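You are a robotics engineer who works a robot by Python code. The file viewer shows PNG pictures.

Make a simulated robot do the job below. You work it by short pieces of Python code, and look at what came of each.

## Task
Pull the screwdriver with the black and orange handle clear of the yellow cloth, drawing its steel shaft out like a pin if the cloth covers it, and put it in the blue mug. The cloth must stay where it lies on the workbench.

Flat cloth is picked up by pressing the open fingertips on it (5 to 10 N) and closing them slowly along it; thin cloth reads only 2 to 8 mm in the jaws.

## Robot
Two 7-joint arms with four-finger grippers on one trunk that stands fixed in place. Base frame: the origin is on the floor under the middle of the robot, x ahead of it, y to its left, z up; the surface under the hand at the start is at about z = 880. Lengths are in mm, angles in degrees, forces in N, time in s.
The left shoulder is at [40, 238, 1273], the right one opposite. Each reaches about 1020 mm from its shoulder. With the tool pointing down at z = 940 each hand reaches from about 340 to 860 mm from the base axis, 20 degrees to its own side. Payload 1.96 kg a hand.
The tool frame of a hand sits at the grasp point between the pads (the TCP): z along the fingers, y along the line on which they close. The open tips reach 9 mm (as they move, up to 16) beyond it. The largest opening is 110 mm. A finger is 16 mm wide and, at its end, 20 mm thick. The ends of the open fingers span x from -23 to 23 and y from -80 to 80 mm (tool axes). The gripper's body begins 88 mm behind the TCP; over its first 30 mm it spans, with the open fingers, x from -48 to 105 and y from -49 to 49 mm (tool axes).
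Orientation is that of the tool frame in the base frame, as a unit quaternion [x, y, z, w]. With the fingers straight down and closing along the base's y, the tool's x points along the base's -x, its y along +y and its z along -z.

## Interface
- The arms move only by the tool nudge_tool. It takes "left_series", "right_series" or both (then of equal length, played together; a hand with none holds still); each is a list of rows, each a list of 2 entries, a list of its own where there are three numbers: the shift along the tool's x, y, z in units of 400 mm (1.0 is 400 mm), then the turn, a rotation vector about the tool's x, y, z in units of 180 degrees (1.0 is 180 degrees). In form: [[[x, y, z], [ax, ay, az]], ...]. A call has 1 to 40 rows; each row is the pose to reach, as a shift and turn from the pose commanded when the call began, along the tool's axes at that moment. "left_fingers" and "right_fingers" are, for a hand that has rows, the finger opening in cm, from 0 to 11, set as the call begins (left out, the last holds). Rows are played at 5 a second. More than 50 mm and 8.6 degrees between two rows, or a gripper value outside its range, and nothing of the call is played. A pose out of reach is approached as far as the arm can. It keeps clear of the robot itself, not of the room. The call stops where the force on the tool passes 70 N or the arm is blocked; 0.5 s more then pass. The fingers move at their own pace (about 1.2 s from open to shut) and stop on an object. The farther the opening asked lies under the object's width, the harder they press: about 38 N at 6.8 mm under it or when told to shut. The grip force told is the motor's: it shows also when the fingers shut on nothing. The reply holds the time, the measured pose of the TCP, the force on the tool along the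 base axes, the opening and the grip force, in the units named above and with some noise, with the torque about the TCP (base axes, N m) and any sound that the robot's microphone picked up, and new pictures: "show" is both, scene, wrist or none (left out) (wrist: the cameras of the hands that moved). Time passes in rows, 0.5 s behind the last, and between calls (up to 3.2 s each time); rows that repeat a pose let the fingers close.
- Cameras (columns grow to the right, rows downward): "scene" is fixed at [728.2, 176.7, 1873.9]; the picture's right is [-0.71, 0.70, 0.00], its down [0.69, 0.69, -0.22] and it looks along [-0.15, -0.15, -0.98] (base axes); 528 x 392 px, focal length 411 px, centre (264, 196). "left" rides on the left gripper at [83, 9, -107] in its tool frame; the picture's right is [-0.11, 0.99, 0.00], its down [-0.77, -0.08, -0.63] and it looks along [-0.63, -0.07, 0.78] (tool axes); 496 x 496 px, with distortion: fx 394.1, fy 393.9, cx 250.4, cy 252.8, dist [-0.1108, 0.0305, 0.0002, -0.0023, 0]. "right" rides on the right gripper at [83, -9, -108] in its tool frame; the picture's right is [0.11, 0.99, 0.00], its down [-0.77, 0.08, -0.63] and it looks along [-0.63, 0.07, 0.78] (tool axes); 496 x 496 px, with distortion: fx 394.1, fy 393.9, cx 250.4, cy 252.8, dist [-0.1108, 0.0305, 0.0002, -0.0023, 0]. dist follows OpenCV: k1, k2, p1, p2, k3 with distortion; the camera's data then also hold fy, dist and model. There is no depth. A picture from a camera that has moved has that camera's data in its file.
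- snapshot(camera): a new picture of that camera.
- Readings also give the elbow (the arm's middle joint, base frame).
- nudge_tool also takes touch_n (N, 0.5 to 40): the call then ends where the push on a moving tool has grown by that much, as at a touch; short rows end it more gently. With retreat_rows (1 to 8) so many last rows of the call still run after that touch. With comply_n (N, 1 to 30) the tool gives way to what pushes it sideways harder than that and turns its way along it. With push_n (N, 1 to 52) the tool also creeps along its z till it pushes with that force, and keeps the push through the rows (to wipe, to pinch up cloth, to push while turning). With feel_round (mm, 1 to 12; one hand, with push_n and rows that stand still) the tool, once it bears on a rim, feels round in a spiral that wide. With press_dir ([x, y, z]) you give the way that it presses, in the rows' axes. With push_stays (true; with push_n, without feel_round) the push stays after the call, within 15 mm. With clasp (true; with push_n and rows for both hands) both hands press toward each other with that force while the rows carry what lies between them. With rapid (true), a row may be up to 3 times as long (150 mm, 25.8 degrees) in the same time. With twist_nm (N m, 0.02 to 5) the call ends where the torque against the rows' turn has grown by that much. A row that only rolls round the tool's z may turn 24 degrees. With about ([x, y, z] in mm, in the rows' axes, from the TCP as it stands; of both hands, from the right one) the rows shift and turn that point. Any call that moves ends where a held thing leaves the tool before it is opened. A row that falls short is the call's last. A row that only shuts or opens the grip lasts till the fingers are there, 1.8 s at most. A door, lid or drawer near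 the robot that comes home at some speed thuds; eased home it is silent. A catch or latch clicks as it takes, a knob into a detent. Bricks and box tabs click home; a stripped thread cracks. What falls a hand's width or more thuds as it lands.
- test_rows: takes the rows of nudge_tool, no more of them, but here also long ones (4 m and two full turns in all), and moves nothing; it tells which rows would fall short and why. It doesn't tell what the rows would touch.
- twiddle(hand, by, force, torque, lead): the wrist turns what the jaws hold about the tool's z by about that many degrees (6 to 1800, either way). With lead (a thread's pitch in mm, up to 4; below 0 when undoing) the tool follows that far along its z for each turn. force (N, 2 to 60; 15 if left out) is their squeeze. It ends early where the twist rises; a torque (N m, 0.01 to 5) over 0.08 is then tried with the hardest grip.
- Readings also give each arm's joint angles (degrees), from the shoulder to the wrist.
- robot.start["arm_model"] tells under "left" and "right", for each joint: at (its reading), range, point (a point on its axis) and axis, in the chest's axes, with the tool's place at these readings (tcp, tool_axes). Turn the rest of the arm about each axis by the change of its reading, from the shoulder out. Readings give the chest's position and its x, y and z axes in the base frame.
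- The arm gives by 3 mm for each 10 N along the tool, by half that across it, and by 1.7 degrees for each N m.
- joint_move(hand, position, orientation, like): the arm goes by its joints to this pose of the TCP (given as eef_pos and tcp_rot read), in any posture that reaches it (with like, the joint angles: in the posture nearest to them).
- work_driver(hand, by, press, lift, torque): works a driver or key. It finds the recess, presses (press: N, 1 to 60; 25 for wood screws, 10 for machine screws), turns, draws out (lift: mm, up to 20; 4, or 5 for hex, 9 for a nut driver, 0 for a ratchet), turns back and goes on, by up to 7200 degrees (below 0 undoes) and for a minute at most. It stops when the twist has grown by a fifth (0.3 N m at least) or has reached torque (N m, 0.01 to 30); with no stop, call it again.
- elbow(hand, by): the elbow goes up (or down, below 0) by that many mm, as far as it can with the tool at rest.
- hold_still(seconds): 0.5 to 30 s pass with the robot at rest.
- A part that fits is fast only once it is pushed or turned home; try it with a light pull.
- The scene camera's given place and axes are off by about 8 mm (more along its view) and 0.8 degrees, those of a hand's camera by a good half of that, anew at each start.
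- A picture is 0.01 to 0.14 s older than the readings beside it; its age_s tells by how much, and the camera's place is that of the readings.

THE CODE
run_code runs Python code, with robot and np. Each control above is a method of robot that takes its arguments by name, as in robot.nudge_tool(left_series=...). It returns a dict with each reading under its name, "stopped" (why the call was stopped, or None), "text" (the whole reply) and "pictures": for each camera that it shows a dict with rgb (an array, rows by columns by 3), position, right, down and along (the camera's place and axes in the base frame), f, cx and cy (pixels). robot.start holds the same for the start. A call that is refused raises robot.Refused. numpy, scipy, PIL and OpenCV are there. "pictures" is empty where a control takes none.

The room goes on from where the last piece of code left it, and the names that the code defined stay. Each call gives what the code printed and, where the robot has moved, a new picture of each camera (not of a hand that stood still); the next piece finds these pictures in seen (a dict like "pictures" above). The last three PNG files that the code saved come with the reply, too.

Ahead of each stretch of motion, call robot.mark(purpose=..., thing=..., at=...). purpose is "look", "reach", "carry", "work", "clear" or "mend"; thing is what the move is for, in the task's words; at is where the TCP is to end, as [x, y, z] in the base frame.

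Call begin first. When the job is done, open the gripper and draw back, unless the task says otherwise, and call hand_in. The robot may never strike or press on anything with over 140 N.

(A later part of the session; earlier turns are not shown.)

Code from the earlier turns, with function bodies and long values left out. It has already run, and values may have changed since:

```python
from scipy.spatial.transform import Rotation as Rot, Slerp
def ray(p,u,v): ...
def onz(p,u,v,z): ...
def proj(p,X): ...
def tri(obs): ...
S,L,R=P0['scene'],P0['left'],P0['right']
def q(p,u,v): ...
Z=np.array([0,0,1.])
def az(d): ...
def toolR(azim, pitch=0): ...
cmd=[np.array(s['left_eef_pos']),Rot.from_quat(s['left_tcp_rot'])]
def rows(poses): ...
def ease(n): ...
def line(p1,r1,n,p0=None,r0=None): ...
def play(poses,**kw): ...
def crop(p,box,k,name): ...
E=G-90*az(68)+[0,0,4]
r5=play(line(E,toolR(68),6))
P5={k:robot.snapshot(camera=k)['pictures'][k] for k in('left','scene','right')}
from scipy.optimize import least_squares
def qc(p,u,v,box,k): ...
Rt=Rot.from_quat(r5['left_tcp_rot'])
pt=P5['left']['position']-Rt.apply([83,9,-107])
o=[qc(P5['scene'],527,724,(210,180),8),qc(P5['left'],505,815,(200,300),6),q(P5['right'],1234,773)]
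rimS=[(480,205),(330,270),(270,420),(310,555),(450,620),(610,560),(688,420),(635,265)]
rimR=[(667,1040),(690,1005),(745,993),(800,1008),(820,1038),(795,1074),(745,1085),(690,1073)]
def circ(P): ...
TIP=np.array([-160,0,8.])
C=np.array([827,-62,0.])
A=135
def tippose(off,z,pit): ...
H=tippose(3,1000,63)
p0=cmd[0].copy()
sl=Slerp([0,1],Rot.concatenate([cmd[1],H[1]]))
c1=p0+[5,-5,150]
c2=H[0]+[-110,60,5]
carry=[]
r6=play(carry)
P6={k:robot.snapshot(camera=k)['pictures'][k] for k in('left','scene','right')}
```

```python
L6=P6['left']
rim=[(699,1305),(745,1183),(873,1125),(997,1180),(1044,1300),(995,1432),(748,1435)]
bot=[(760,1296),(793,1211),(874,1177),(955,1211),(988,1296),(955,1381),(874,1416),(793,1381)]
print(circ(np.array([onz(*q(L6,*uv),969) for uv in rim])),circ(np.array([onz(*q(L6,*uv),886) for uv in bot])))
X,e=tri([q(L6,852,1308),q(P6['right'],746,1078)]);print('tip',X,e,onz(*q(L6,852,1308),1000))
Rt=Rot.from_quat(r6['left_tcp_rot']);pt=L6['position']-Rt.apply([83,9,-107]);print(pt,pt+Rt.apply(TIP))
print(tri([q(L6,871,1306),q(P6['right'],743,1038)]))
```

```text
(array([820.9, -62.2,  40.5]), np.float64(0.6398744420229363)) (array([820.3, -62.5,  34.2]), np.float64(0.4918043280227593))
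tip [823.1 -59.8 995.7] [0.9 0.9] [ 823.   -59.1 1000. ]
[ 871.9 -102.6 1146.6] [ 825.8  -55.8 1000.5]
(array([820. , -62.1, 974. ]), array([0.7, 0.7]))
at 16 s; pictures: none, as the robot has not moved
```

```python
C=np.array([823.3,-61.5,0])
F=tippose(28,886,58.5)
robot.mark(purpose='carry',thing='screwdriver, into the blue mug',at=list(map(float,F[0])))
r7=play(line(*tippose(28,900,58.5),10))
P7={k:robot.snapshot(camera=k)['pictures'][k] for k in('left','right')}
if not r7['stopped'] and np.linalg.norm(np.array(r7['left_wrist_force'])-[0,0,-1])<2:
    r8=play([tippose(28,z,58.5) for z in np.arange(898.4,878,-1.6)],touch_n=2.0)
    print('tip',np.array(r8['left_eef_pos'])+Rot.from_quat(r8['left_tcp_rot']).apply(TIP))
P8={k:robot.snapshot(camera=k)['pictures'][k] for k in('left','right')}
crop(P7['left'],(0,0,496,496),2,'a.png');crop(P8['left'],(0,0,496,496),2,'b.png');crop(P8['right'],(150,260,350,460),6,'c.png')
```

```text
time: 18.1
left_eef_pos: [858.0, -93.3, 1039.9]
left_tcp_rot: [0.806, -0.334, 0.451, 0.188]
left_wrist_force: [0.2, 0.8, -1.0]
left_torque: [-0.06, -0.05, 0.0]
left_grip_width: 30.1
left_finger_force: 35.7
left_joint angles: [60.5, 1.1, -41.4, 59.6, -147.9, 58.6, -26.7]
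left_elbow: [438.8, 223.3, 1073.7]
left joints allow a turn about the tool's z of: [180.0, -210.0]
time: 19.9
left_eef_pos: [857.7, -95.1, 1031.1]
left_tcp_rot: [0.806, -0.334, 0.451, 0.189]
left_wrist_force: [-0.3, -0.2, -0.2]
left_torque: [0.05, 0.01, 0.0]
left_grip_width: 30.1
left_finger_force: 35.4
left_joint angles: [60.2, 0.9, -41.4, 58.9, -147.6, 57.8, -27.0]
left_elbow: [436.5, 223.5, 1074.0]
left joints allow a turn about the tool's z of: [180.0, -210.0]
stopped in row 7 (left hand): the force on the tool changed by as much as was asked; the commanded pose now lies on the row's line, as far along as the tool got
tip [803.3 -41.1 890.4]
at 20 s; pictures: scene, left, a.png, b.png, c.png
```

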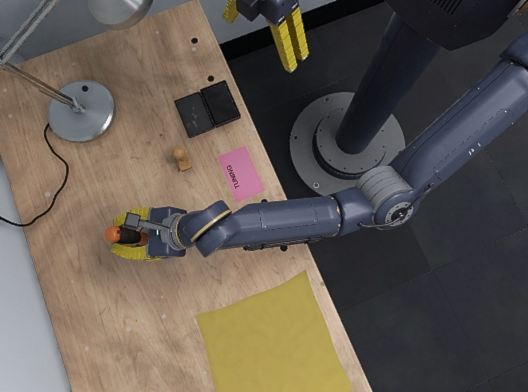

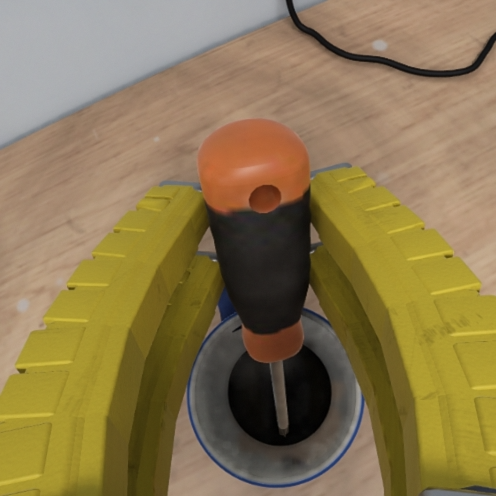

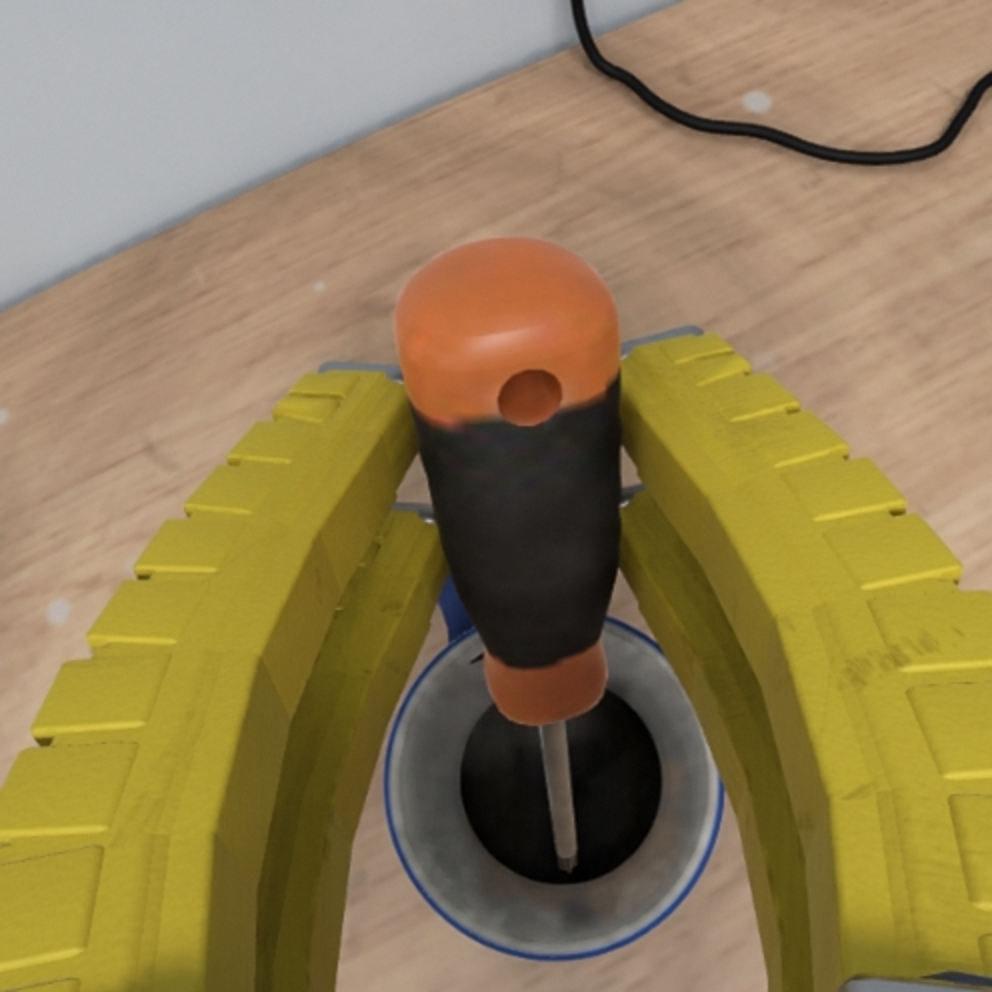

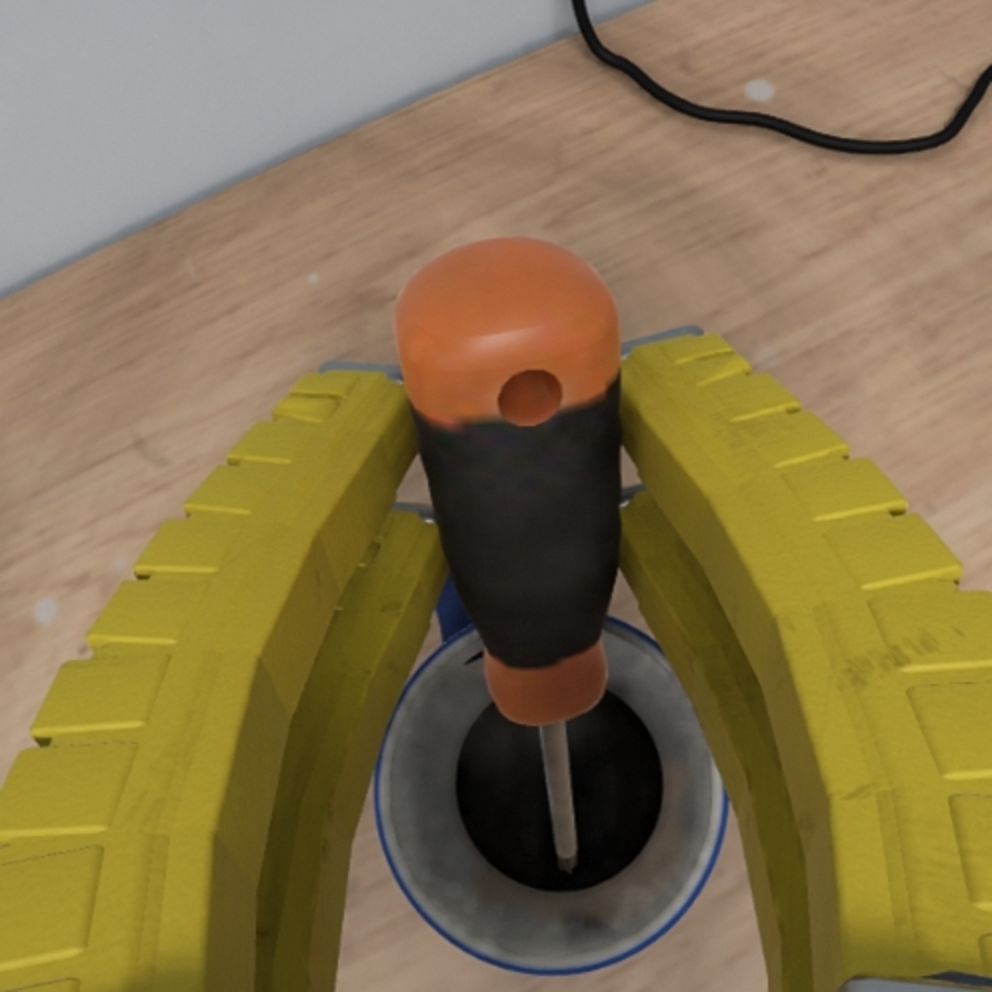

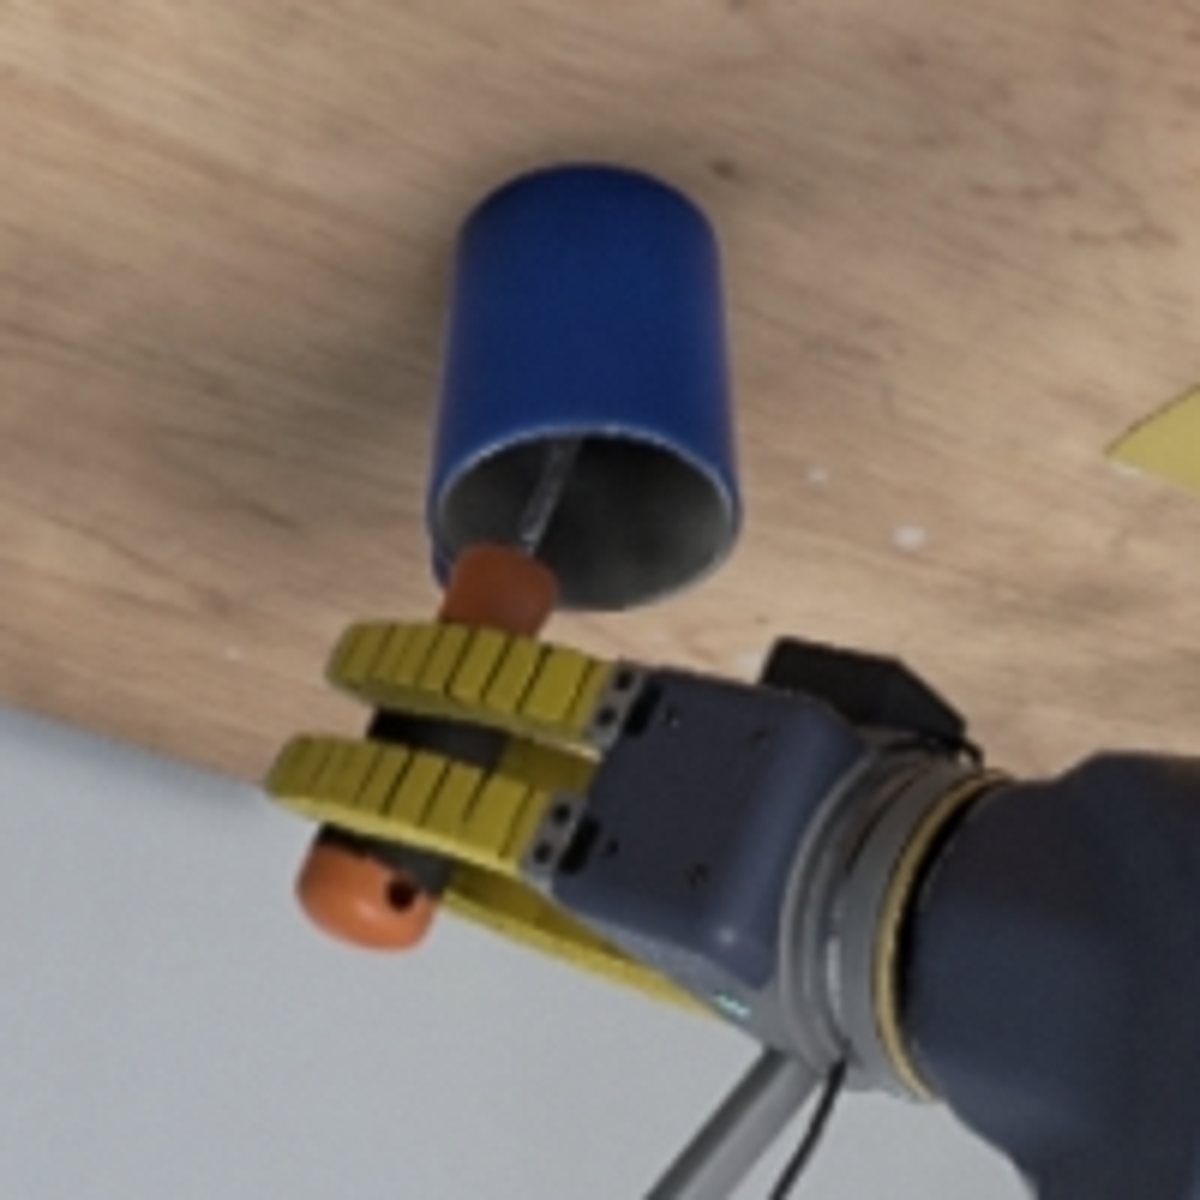

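```python
B=cmd[0]+cmd[1].apply([0,0,-130])+[0,0,40]
robot.mark(purpose='clear',thing='screwdriver in the blue mug',at=list(map(float,B)))
r9=play([(cmd[0].copy(),cmd[1])],left_fingers=6.5)
P9={k:robot.snapshot(camera=k)['pictures'][k] for k in('left','right')}
crop(P9['left'],(0,0,496,496),2,'b.png');crop(P9['right'],(150,260,350,460),6,'c.png')
```

```text
time: 20.9
left_eef_pos: [857.7, -95.2, 1031.3]
left_tcp_rot: [0.806, -0.334, 0.451, 0.189]
left_wrist_force: [0.0, 0.1, 0.8]
left_mean force: [0.39, 0.1, -0.1]
left_torque: [-0.02, -0.01, 0.01]
left_grip_width: 65.3
left_finger_force: 3.3
left_joint angles: [60.2, 0.8, -41.4, 58.9, -147.6, 57.8, -27.0]
left_elbow: [436.9, 223.4, 1073.0]
left joints allow a turn about the tool's z of: [180.0, -210.0]
at 21 s; pictures: scene, left, b.png, c.png
```

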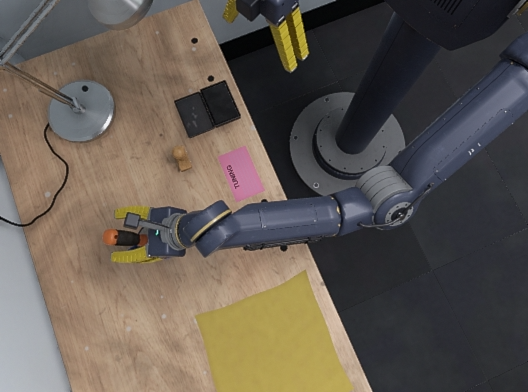

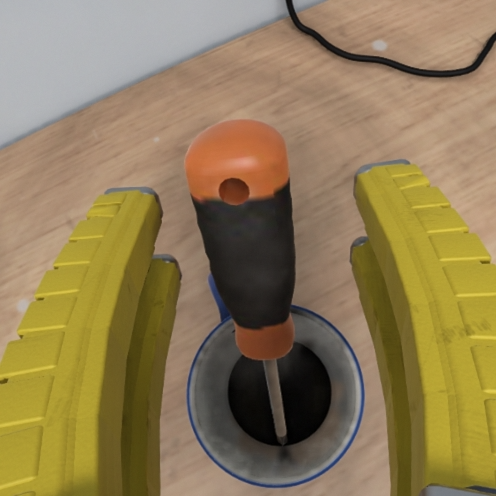

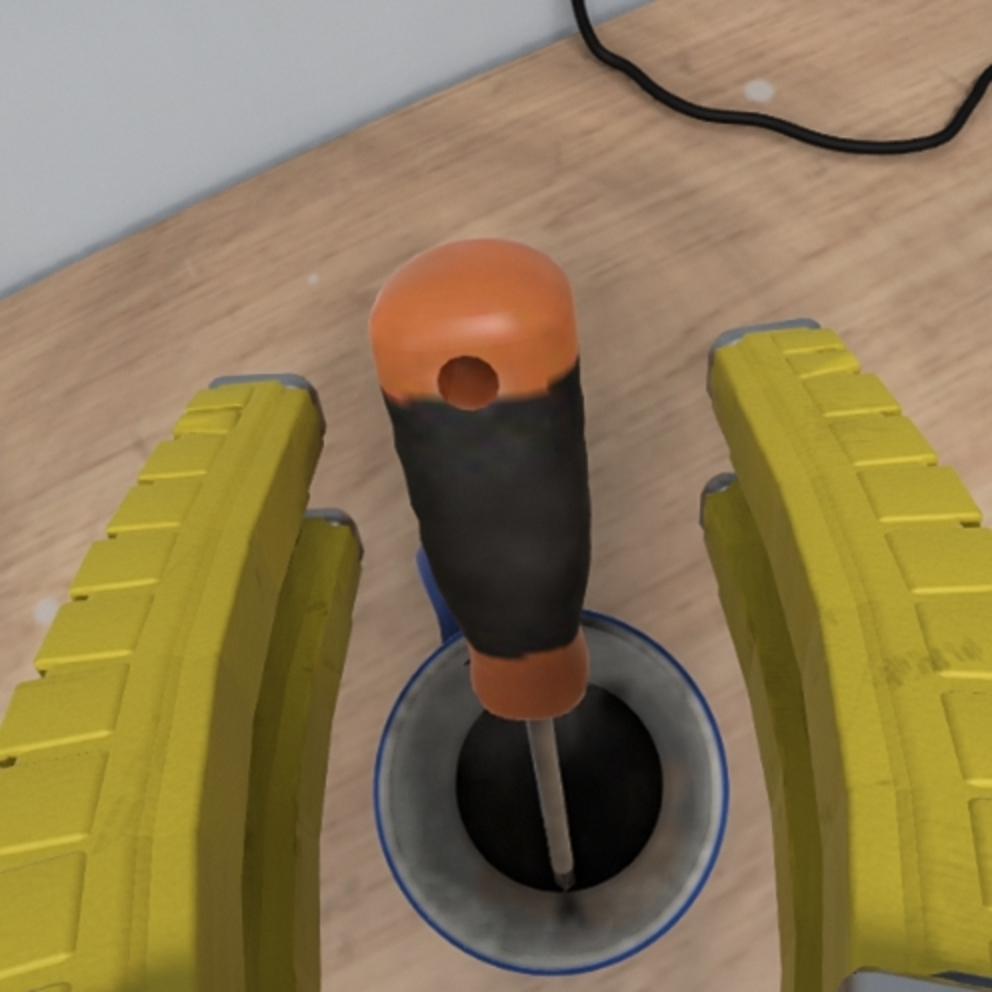

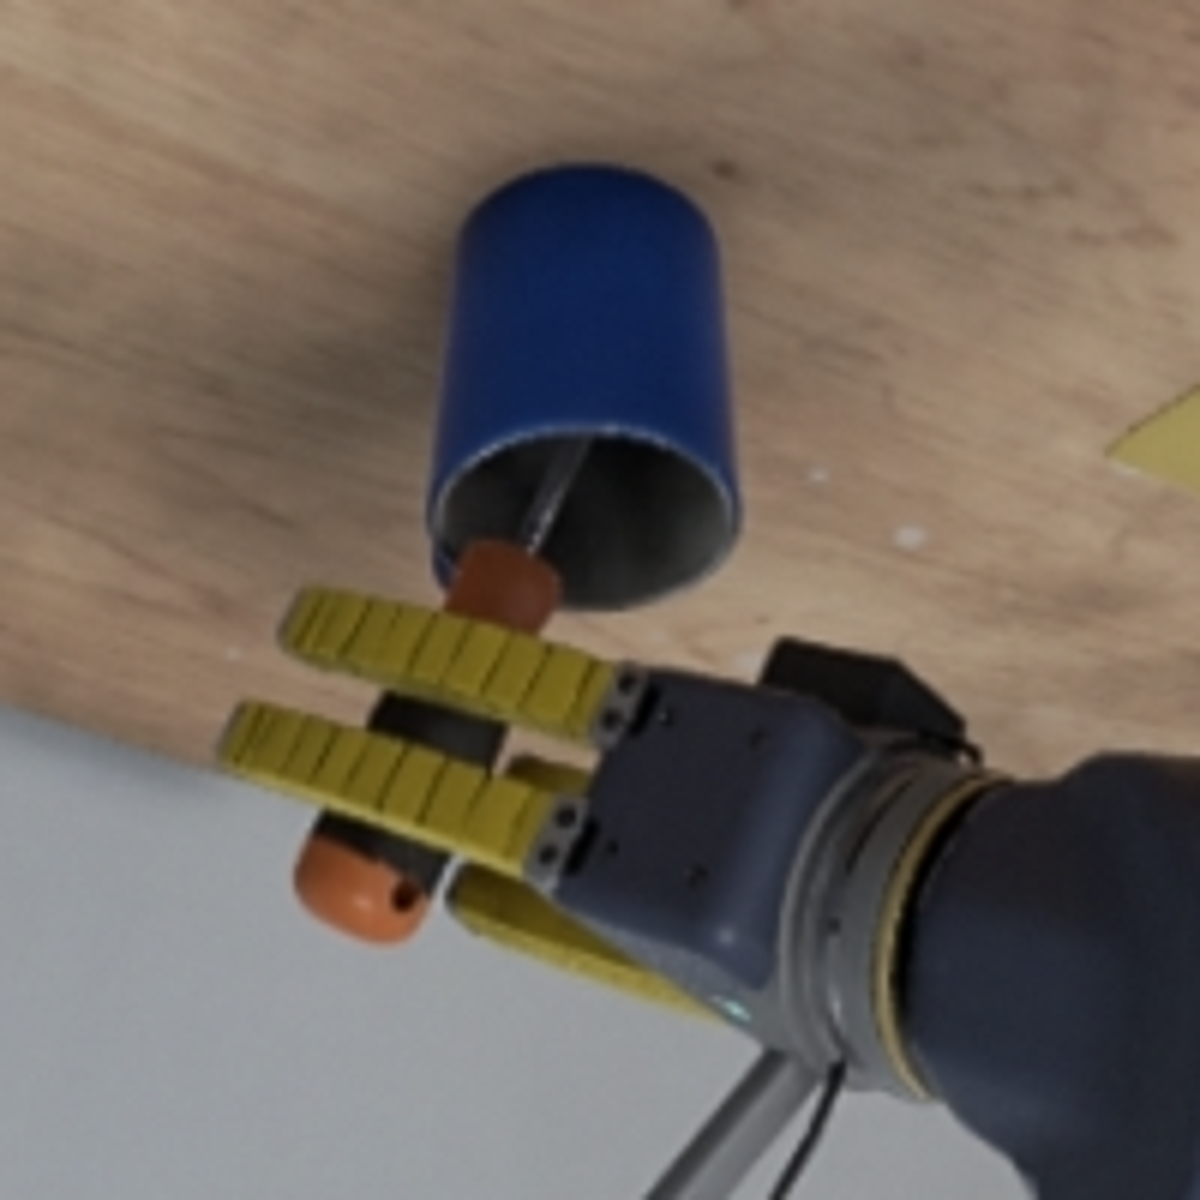

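```python
B=cmd[0]+cmd[1].apply([0,0,-170])+[0,0,30]
poses=line(B,cmd[1],9)
t=robot.test_rows(left_series=rows(poses))['text'];print(t)
if 'every row' in t:
    robot.mark(purpose='clear',thing='screwdriver in the blue mug',at=list(map(float,B)))
    r10=play(poses,left_fingers=11)
P10={k:robot.snapshot(camera=k)['pictures'][k] for k in('left','right','scene')}
crop(P10['scene'],(0,0,528,392),3,'a.png');crop(P10['right'],(150,260,350,460),6,'c.png')
```

```text
every row is in reach
time: 22.9
left_eef_pos: [754.5, 9.6, 1151.4]
left_tcp_rot: [0.806, -0.333, 0.452, 0.188]
left_wrist_force: [0.4, -1.0, -0.4]
left_torque: [0.03, -0.02, 0.0]
left_grip_width: 110.2
left_finger_force: 0.0
left_joint angles: [60.3, 19.1, -41.7, 95.0, -151.5, 79.6, -14.9]
left_elbow: [419.4, 360.9, 1084.5]
left joints allow a turn about the tool's z of: [270.0, -200.0]
at 23 s; pictures: scene, left, a.png, c.png
```

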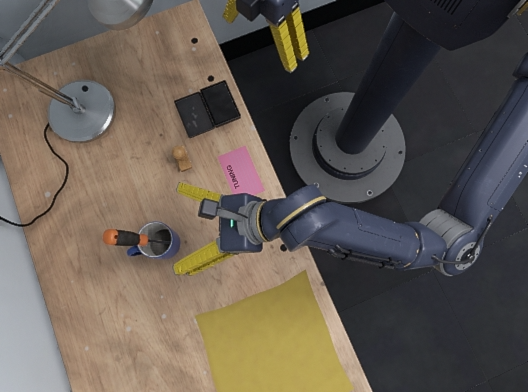

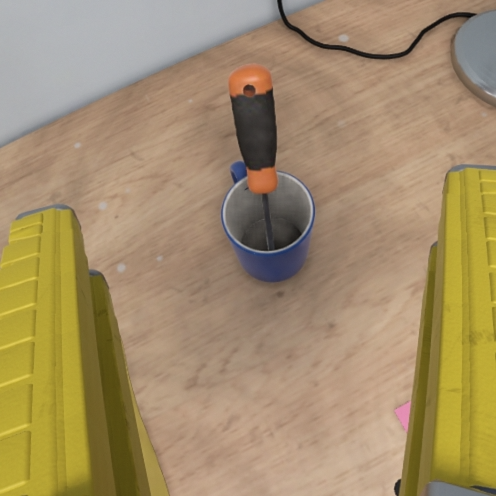

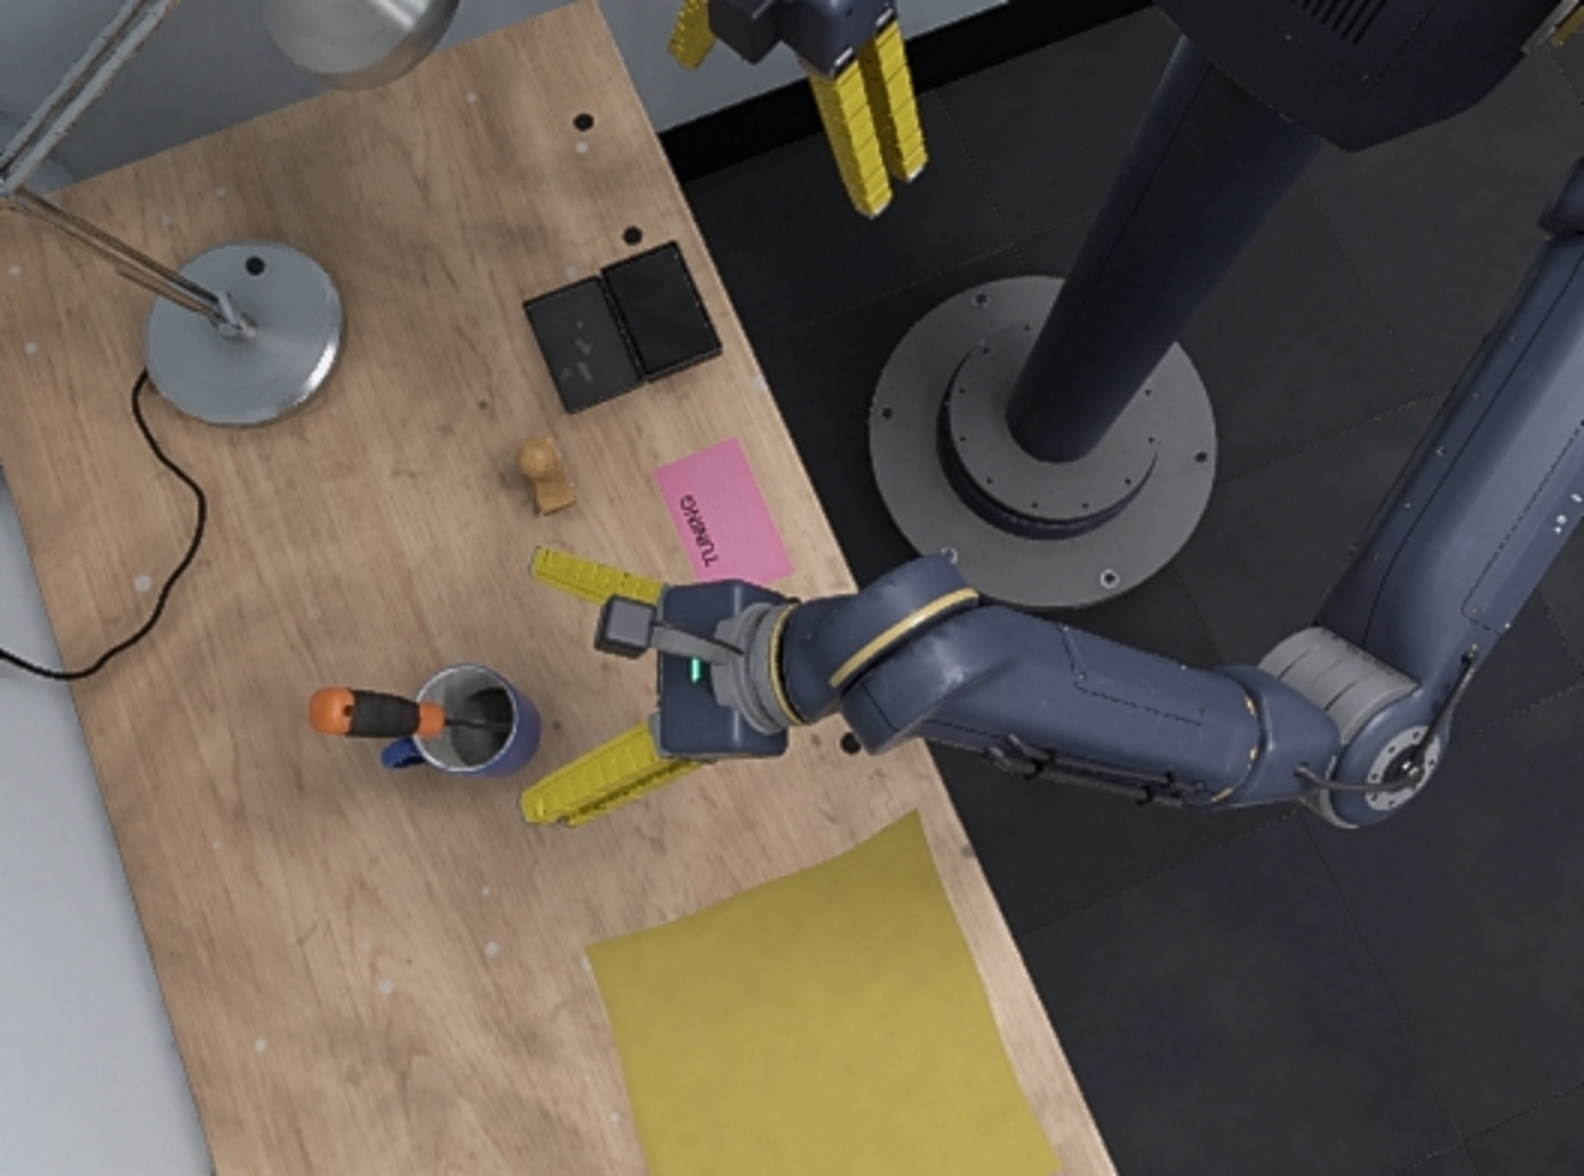

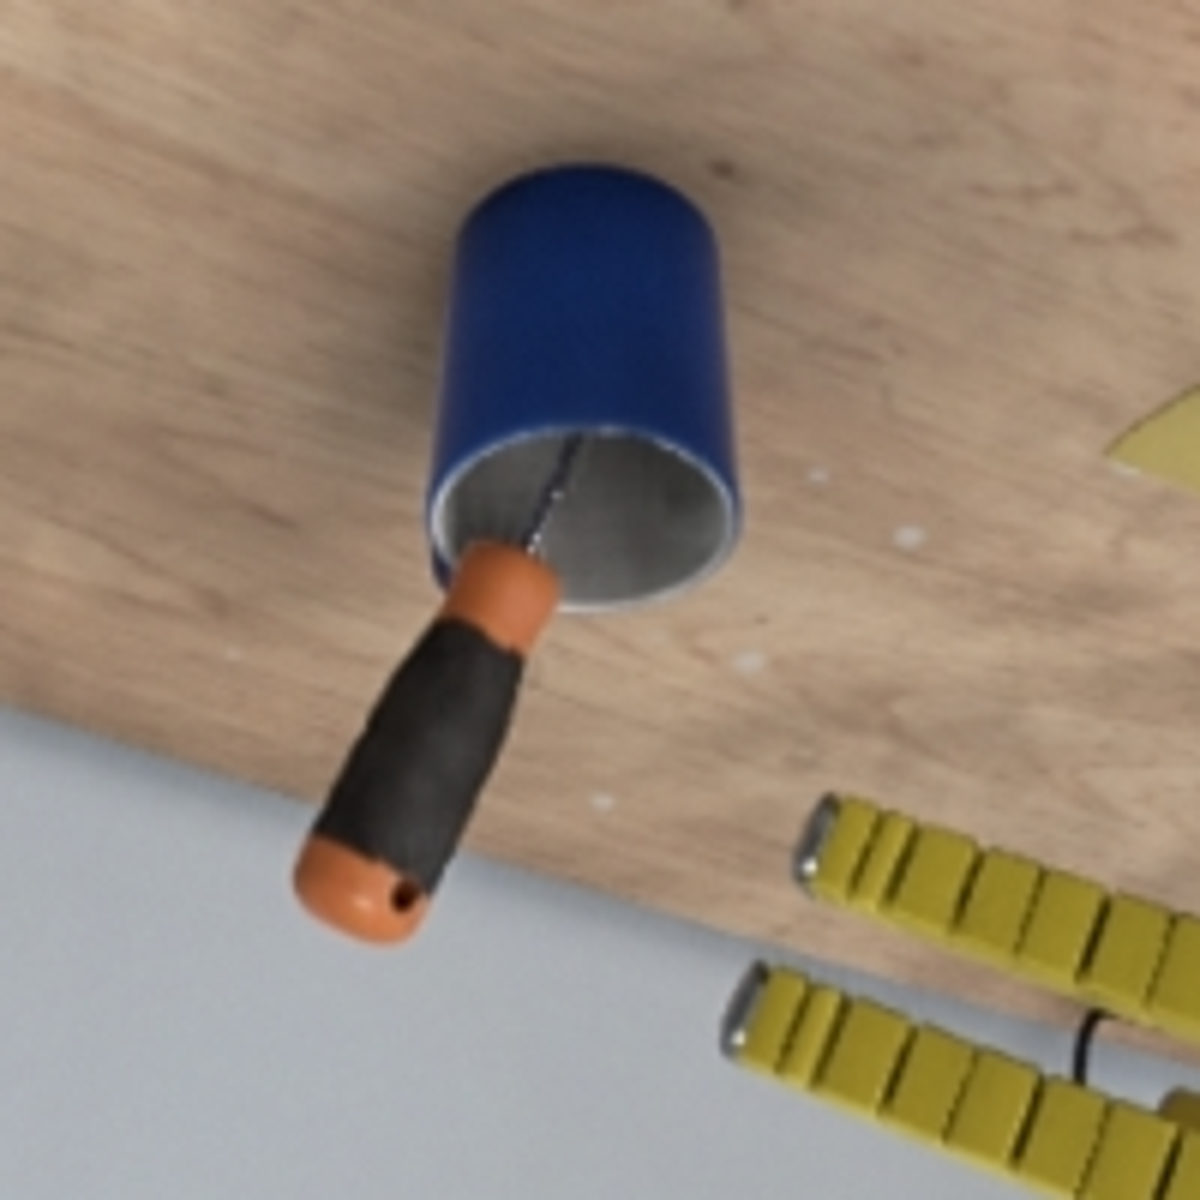

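Request:
hand_in()

```text
Handed in.
```

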